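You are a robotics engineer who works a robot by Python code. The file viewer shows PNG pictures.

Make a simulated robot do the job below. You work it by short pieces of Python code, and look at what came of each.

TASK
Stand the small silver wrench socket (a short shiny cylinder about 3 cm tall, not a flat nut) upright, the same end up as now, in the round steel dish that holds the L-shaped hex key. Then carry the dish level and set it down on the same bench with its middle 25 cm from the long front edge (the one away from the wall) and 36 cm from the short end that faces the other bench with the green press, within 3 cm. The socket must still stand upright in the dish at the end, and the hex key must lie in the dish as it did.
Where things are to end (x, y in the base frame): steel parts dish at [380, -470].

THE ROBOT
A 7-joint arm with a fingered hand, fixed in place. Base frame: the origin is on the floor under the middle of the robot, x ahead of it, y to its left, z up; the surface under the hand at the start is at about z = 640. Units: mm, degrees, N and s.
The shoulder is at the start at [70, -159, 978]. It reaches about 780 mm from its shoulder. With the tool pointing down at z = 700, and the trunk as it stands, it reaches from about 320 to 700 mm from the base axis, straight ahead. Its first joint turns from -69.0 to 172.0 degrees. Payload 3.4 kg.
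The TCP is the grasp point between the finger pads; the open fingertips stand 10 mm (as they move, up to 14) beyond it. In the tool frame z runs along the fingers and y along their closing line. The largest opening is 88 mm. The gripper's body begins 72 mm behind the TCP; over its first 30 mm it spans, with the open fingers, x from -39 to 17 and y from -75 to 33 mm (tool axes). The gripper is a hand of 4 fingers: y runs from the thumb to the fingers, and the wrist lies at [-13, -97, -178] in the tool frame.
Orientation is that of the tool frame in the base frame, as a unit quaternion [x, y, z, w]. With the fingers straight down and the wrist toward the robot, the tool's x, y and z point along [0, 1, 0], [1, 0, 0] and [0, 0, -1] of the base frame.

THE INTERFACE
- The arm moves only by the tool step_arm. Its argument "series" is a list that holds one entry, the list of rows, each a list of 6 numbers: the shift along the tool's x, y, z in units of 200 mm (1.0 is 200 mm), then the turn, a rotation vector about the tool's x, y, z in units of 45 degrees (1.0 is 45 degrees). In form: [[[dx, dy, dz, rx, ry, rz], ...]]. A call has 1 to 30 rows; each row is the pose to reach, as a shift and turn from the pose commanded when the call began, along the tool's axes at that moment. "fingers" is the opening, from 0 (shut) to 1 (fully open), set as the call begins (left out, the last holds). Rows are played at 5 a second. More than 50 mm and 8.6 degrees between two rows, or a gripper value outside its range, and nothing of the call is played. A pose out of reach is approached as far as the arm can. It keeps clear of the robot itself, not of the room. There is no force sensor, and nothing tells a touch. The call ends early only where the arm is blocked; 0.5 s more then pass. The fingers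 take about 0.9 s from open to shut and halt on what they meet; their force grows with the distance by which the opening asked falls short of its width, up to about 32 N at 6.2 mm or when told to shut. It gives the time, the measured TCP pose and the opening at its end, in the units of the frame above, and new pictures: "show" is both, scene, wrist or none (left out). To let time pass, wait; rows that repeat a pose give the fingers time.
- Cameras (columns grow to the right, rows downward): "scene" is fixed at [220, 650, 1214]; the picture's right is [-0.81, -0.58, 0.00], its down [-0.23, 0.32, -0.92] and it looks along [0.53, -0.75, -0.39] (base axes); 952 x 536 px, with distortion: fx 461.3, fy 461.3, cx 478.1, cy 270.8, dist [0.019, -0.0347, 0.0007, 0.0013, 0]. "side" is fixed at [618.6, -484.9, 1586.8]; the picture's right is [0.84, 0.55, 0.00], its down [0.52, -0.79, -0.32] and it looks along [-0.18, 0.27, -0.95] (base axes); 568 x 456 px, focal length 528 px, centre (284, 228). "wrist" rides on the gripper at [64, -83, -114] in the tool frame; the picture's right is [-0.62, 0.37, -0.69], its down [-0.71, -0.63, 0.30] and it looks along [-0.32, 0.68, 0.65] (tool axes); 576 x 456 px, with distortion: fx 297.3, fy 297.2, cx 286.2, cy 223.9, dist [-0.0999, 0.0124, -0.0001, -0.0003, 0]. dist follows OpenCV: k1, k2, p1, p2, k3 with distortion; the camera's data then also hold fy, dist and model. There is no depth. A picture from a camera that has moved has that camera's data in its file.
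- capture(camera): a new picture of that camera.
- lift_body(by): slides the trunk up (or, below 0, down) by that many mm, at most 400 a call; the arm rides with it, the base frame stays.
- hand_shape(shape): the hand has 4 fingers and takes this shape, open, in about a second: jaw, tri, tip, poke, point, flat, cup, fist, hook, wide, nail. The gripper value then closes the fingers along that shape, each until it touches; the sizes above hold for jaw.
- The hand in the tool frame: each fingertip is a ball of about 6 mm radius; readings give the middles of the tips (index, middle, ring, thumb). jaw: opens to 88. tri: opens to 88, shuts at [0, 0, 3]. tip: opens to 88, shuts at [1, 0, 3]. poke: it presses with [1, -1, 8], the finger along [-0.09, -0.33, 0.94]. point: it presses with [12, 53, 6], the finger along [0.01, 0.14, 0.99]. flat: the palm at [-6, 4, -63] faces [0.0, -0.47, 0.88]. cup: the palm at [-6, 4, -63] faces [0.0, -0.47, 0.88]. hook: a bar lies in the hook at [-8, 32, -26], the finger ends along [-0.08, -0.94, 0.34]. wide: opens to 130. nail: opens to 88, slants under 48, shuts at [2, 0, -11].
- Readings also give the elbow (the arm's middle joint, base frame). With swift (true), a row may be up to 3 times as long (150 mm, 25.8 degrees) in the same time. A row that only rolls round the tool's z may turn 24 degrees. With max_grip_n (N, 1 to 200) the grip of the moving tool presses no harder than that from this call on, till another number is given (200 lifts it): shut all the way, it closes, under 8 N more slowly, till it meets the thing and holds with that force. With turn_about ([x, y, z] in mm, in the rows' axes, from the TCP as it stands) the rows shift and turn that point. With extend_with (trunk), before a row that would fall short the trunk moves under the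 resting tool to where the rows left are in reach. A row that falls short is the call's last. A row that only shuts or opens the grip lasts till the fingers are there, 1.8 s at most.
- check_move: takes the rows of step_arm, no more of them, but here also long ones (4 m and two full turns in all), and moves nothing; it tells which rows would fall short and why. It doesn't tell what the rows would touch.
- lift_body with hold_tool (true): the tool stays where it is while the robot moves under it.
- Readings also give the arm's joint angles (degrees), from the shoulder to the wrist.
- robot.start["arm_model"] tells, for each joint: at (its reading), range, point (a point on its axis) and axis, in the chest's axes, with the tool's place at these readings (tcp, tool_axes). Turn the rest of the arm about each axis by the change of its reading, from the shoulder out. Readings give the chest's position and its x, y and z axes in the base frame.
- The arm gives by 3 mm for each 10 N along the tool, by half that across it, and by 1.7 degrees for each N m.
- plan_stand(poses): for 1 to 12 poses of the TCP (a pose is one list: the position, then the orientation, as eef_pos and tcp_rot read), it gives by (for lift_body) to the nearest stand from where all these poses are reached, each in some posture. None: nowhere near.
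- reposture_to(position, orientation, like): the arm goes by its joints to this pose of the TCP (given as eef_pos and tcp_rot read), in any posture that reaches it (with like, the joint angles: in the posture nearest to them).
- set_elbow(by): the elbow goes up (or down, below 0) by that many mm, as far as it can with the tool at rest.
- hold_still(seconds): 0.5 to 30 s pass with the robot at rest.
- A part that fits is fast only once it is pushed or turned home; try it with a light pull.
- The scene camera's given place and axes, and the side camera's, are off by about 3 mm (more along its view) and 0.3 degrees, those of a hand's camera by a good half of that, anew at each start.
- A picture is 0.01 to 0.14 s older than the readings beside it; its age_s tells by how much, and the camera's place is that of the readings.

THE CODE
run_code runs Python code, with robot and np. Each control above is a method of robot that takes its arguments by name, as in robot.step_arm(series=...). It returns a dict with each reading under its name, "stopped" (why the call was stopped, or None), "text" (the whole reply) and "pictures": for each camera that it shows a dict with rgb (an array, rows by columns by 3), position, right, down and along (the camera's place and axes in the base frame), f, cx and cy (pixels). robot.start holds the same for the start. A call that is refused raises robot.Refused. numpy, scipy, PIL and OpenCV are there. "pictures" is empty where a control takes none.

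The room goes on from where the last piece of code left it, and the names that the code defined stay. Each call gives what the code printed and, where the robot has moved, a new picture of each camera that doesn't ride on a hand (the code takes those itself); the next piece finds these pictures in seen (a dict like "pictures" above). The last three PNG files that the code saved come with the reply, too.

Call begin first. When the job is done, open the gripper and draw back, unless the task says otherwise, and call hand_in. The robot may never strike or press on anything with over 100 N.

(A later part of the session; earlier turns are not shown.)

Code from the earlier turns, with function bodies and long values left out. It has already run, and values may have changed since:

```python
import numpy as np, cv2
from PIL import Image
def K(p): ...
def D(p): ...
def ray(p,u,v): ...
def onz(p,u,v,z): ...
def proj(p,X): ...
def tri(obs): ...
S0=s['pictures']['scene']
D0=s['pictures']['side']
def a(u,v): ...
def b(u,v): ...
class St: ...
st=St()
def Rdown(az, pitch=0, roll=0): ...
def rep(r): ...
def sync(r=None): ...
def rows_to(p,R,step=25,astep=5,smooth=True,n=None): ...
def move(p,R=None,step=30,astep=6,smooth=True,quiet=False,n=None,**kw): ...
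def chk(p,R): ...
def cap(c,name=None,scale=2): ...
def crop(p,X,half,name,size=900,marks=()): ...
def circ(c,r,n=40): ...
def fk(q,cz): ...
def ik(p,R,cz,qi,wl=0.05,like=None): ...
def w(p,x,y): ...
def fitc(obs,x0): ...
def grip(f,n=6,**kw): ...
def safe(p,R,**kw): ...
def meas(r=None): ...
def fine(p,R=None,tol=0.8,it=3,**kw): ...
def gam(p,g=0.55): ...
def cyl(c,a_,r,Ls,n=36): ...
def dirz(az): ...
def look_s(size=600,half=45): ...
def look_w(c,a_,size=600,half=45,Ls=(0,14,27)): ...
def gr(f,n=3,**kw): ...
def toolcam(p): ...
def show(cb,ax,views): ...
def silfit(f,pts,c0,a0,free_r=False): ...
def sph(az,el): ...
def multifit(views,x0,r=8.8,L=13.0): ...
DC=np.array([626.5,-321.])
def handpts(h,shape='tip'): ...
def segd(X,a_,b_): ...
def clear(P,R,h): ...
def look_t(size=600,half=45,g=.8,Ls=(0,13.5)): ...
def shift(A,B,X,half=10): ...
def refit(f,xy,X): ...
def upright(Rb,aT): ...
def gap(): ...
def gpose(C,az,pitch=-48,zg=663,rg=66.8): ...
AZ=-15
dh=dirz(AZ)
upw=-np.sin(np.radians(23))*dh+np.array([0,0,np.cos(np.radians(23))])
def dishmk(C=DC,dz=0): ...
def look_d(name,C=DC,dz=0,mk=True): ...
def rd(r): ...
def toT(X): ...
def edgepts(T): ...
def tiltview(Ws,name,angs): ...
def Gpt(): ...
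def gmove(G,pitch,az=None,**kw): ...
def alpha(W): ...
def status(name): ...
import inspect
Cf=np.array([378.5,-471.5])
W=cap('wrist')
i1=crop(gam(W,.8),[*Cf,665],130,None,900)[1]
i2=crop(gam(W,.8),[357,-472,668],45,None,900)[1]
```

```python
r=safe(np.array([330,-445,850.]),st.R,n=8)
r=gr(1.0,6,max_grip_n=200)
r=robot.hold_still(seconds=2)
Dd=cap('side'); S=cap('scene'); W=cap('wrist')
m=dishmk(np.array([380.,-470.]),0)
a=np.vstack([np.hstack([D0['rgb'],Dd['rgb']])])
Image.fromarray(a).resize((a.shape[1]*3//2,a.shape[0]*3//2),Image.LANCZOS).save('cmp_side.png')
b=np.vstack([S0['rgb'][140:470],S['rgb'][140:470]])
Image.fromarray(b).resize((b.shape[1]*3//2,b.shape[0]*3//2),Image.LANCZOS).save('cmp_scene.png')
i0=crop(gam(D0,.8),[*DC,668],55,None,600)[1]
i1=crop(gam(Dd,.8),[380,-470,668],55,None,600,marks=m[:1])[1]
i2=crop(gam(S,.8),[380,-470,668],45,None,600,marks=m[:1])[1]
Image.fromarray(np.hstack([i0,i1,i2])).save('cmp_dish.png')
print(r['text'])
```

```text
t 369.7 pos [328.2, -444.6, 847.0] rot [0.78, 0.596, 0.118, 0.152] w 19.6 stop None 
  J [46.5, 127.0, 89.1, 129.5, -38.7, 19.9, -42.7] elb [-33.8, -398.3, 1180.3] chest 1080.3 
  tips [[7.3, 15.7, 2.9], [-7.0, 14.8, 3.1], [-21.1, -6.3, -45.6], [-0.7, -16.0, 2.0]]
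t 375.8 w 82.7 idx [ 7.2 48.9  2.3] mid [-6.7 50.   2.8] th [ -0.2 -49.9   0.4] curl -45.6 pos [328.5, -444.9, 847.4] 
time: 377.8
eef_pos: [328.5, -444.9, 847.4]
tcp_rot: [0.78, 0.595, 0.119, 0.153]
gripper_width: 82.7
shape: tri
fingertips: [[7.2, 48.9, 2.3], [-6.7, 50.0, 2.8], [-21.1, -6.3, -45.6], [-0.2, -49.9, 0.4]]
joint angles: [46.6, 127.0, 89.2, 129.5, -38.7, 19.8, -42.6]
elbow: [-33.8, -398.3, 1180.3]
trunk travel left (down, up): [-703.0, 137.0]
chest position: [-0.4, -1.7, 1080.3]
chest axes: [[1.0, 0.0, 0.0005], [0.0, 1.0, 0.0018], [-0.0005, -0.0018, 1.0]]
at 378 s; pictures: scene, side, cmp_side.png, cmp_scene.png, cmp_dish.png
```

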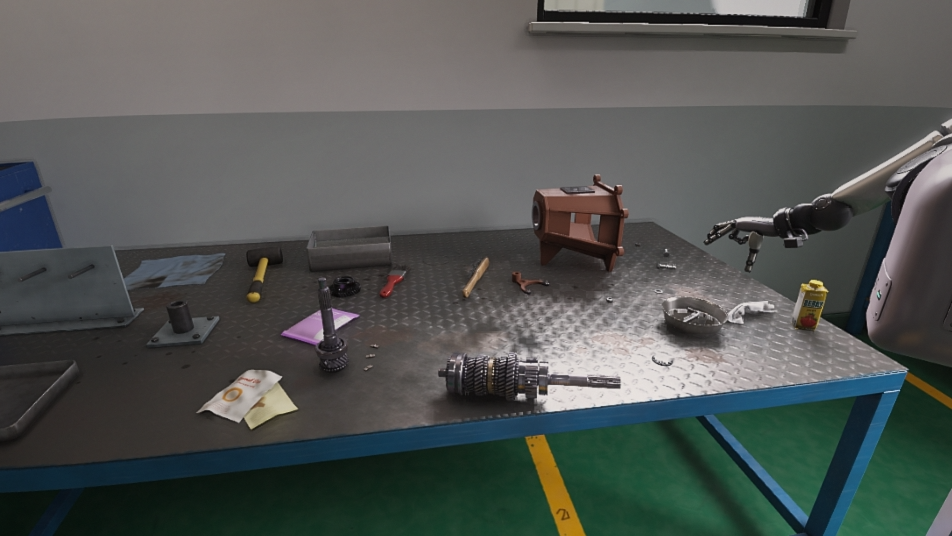

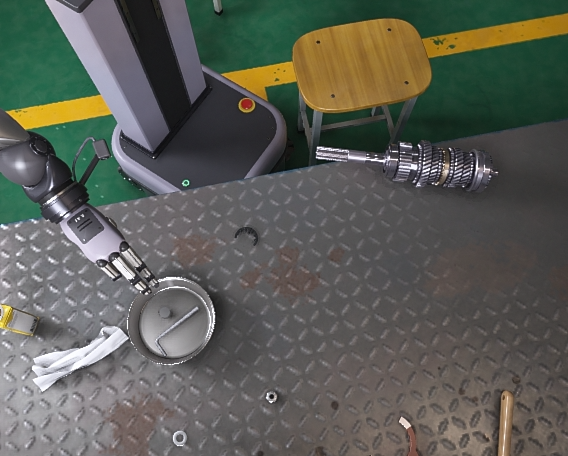

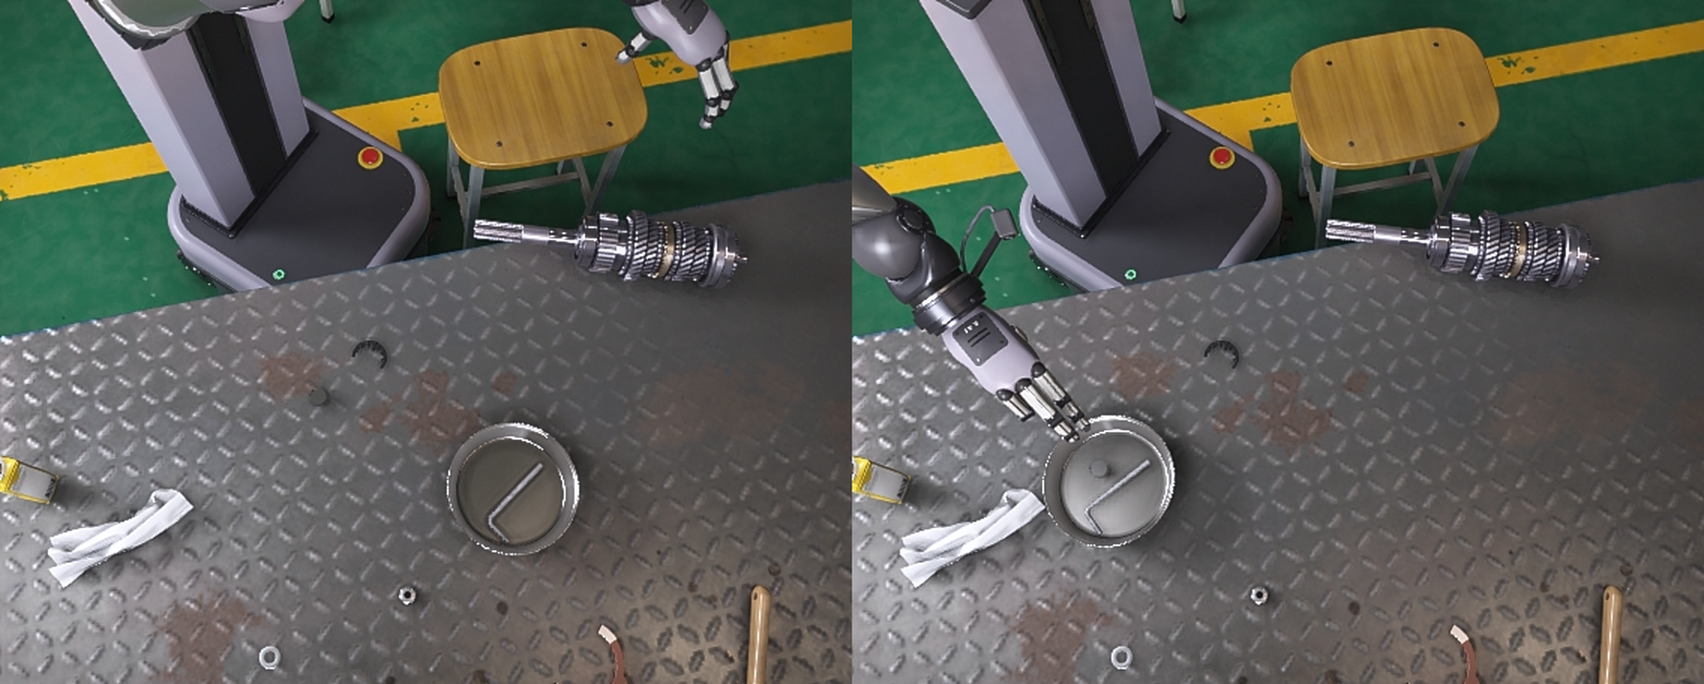

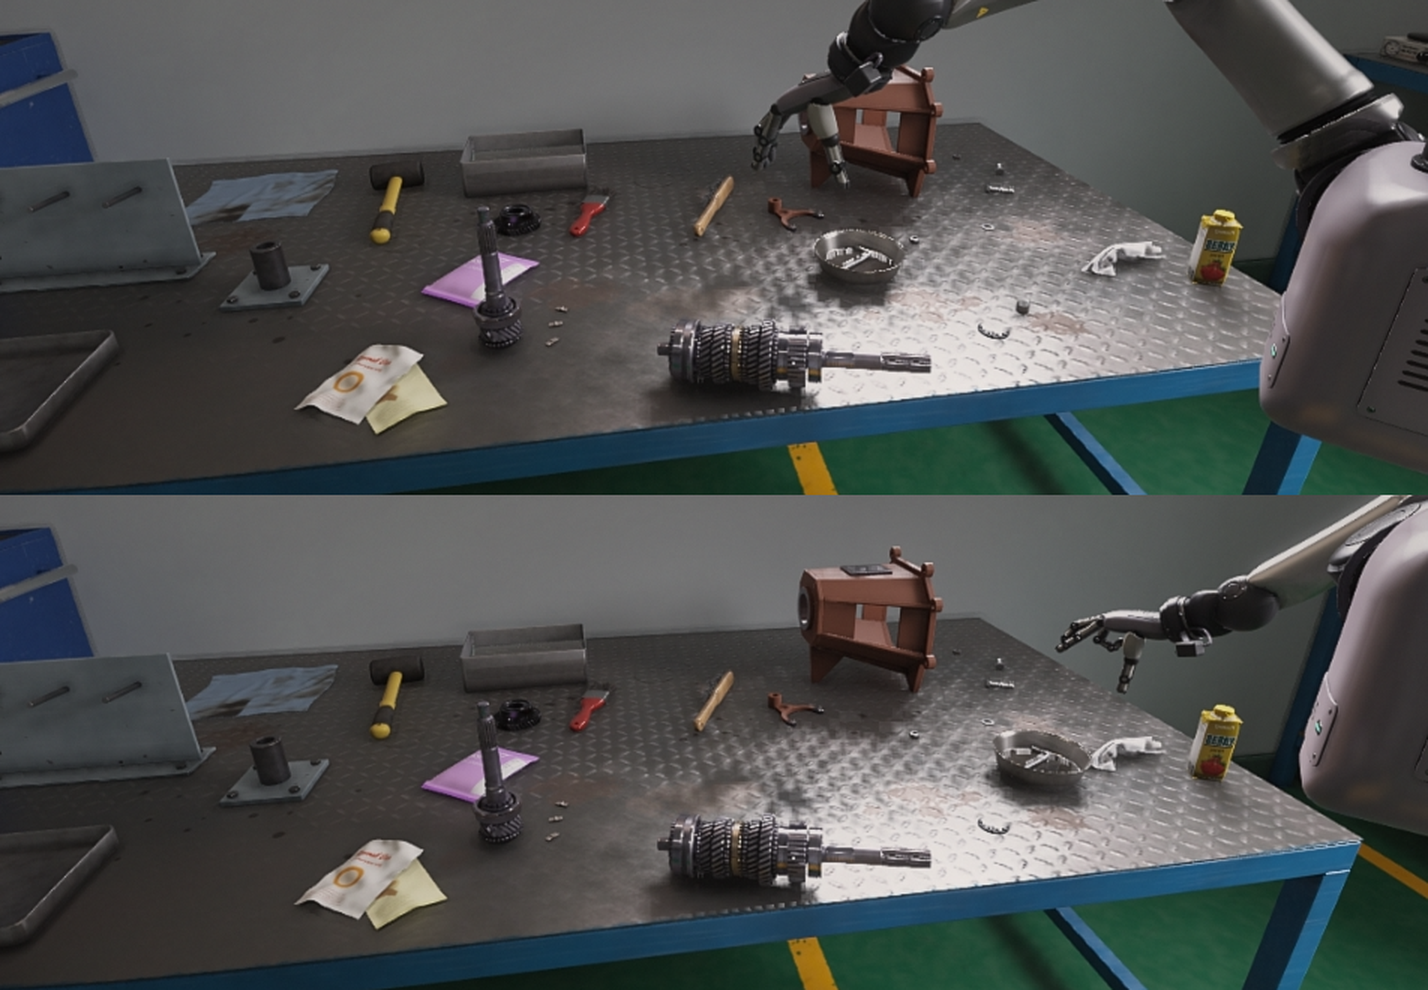

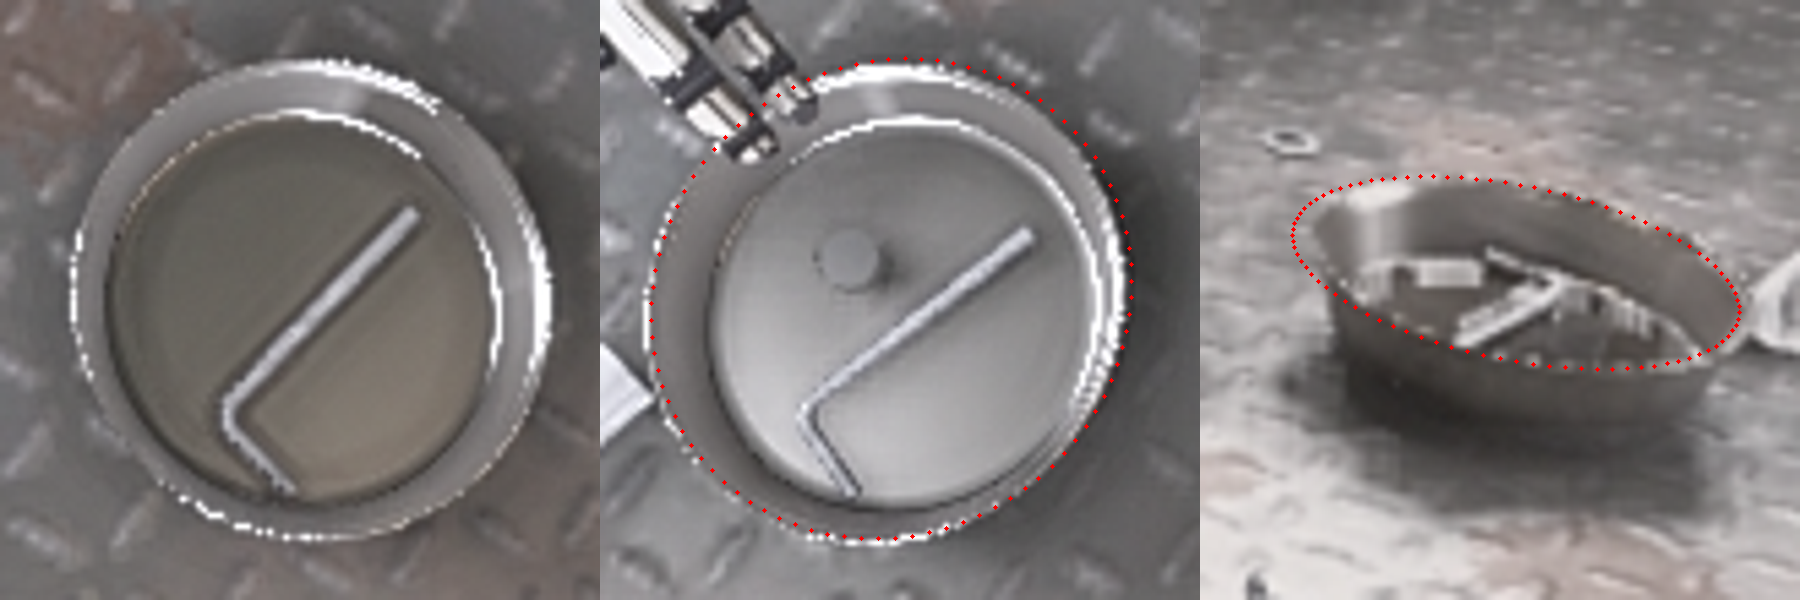

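```python
def kd(p,C,pts,half=55,size=600):
    c=proj(p,np.array([*C,668.])).reshape(-1)[:2]
    out=[]
    for u,v in pts:
        px=np.round(c)+(np.array([u,v])-size/2)*(2*half/size)
        out.append(np.array(onz(p,px,658.)).reshape(-1)[:2])
    return np.array(out)
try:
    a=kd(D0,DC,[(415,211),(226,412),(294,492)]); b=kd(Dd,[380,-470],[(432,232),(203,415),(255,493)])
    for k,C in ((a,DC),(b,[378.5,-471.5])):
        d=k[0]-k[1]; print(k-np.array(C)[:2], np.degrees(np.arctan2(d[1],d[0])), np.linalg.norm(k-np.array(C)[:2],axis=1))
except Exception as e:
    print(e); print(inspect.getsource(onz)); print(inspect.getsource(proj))
```

```text
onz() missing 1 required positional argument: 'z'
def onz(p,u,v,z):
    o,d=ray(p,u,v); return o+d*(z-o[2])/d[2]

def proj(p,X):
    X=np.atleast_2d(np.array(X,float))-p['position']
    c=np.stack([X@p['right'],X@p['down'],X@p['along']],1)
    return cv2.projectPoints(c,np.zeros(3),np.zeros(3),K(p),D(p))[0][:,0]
at 378 s; pictures: none, as the robot has not moved
```

```python
def kd(p,C,pts,half=55,size=600):
    c=proj(p,np.array([*C[:2],668.]))[0]
    out=[]
    for u,v in pts:
        px=np.round(c)+(np.array([u,v])-size/2)*(2*half/size)
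        out.append(onz(p,px[0],px[1],658.)[:2])
    return np.array(out)
a=kd(D0,DC,[(415,211),(226,412),(294,492)]); b=kd(Dd,[380,-470],[(432,232),(203,415),(255,493)])
for k,C in ((a,DC),(b,[378.5,-471.5])):
    d=k[0]-k[1]; print(k-np.array(C)[:2], np.degrees(np.arctan2(d[1],d[0])), np.linalg.norm(k-np.array(C)[:2],axis=1))
```

```text
[[ 16.9  46.4]
 [ -0.6 -41.5]
 [ 30.2 -50.7]] 78.73061483946402 [49.4 41.5 59. ]
[[ 22.2  42.2]
 [ -4.  -44.8]
 [ 24.5 -55. ]] 73.22823297264763 [47.7 45.  60.3]
at 378 s; pictures: none, as the robot has not moved
```

Request:
hand_in()

```text
Handed in.
```

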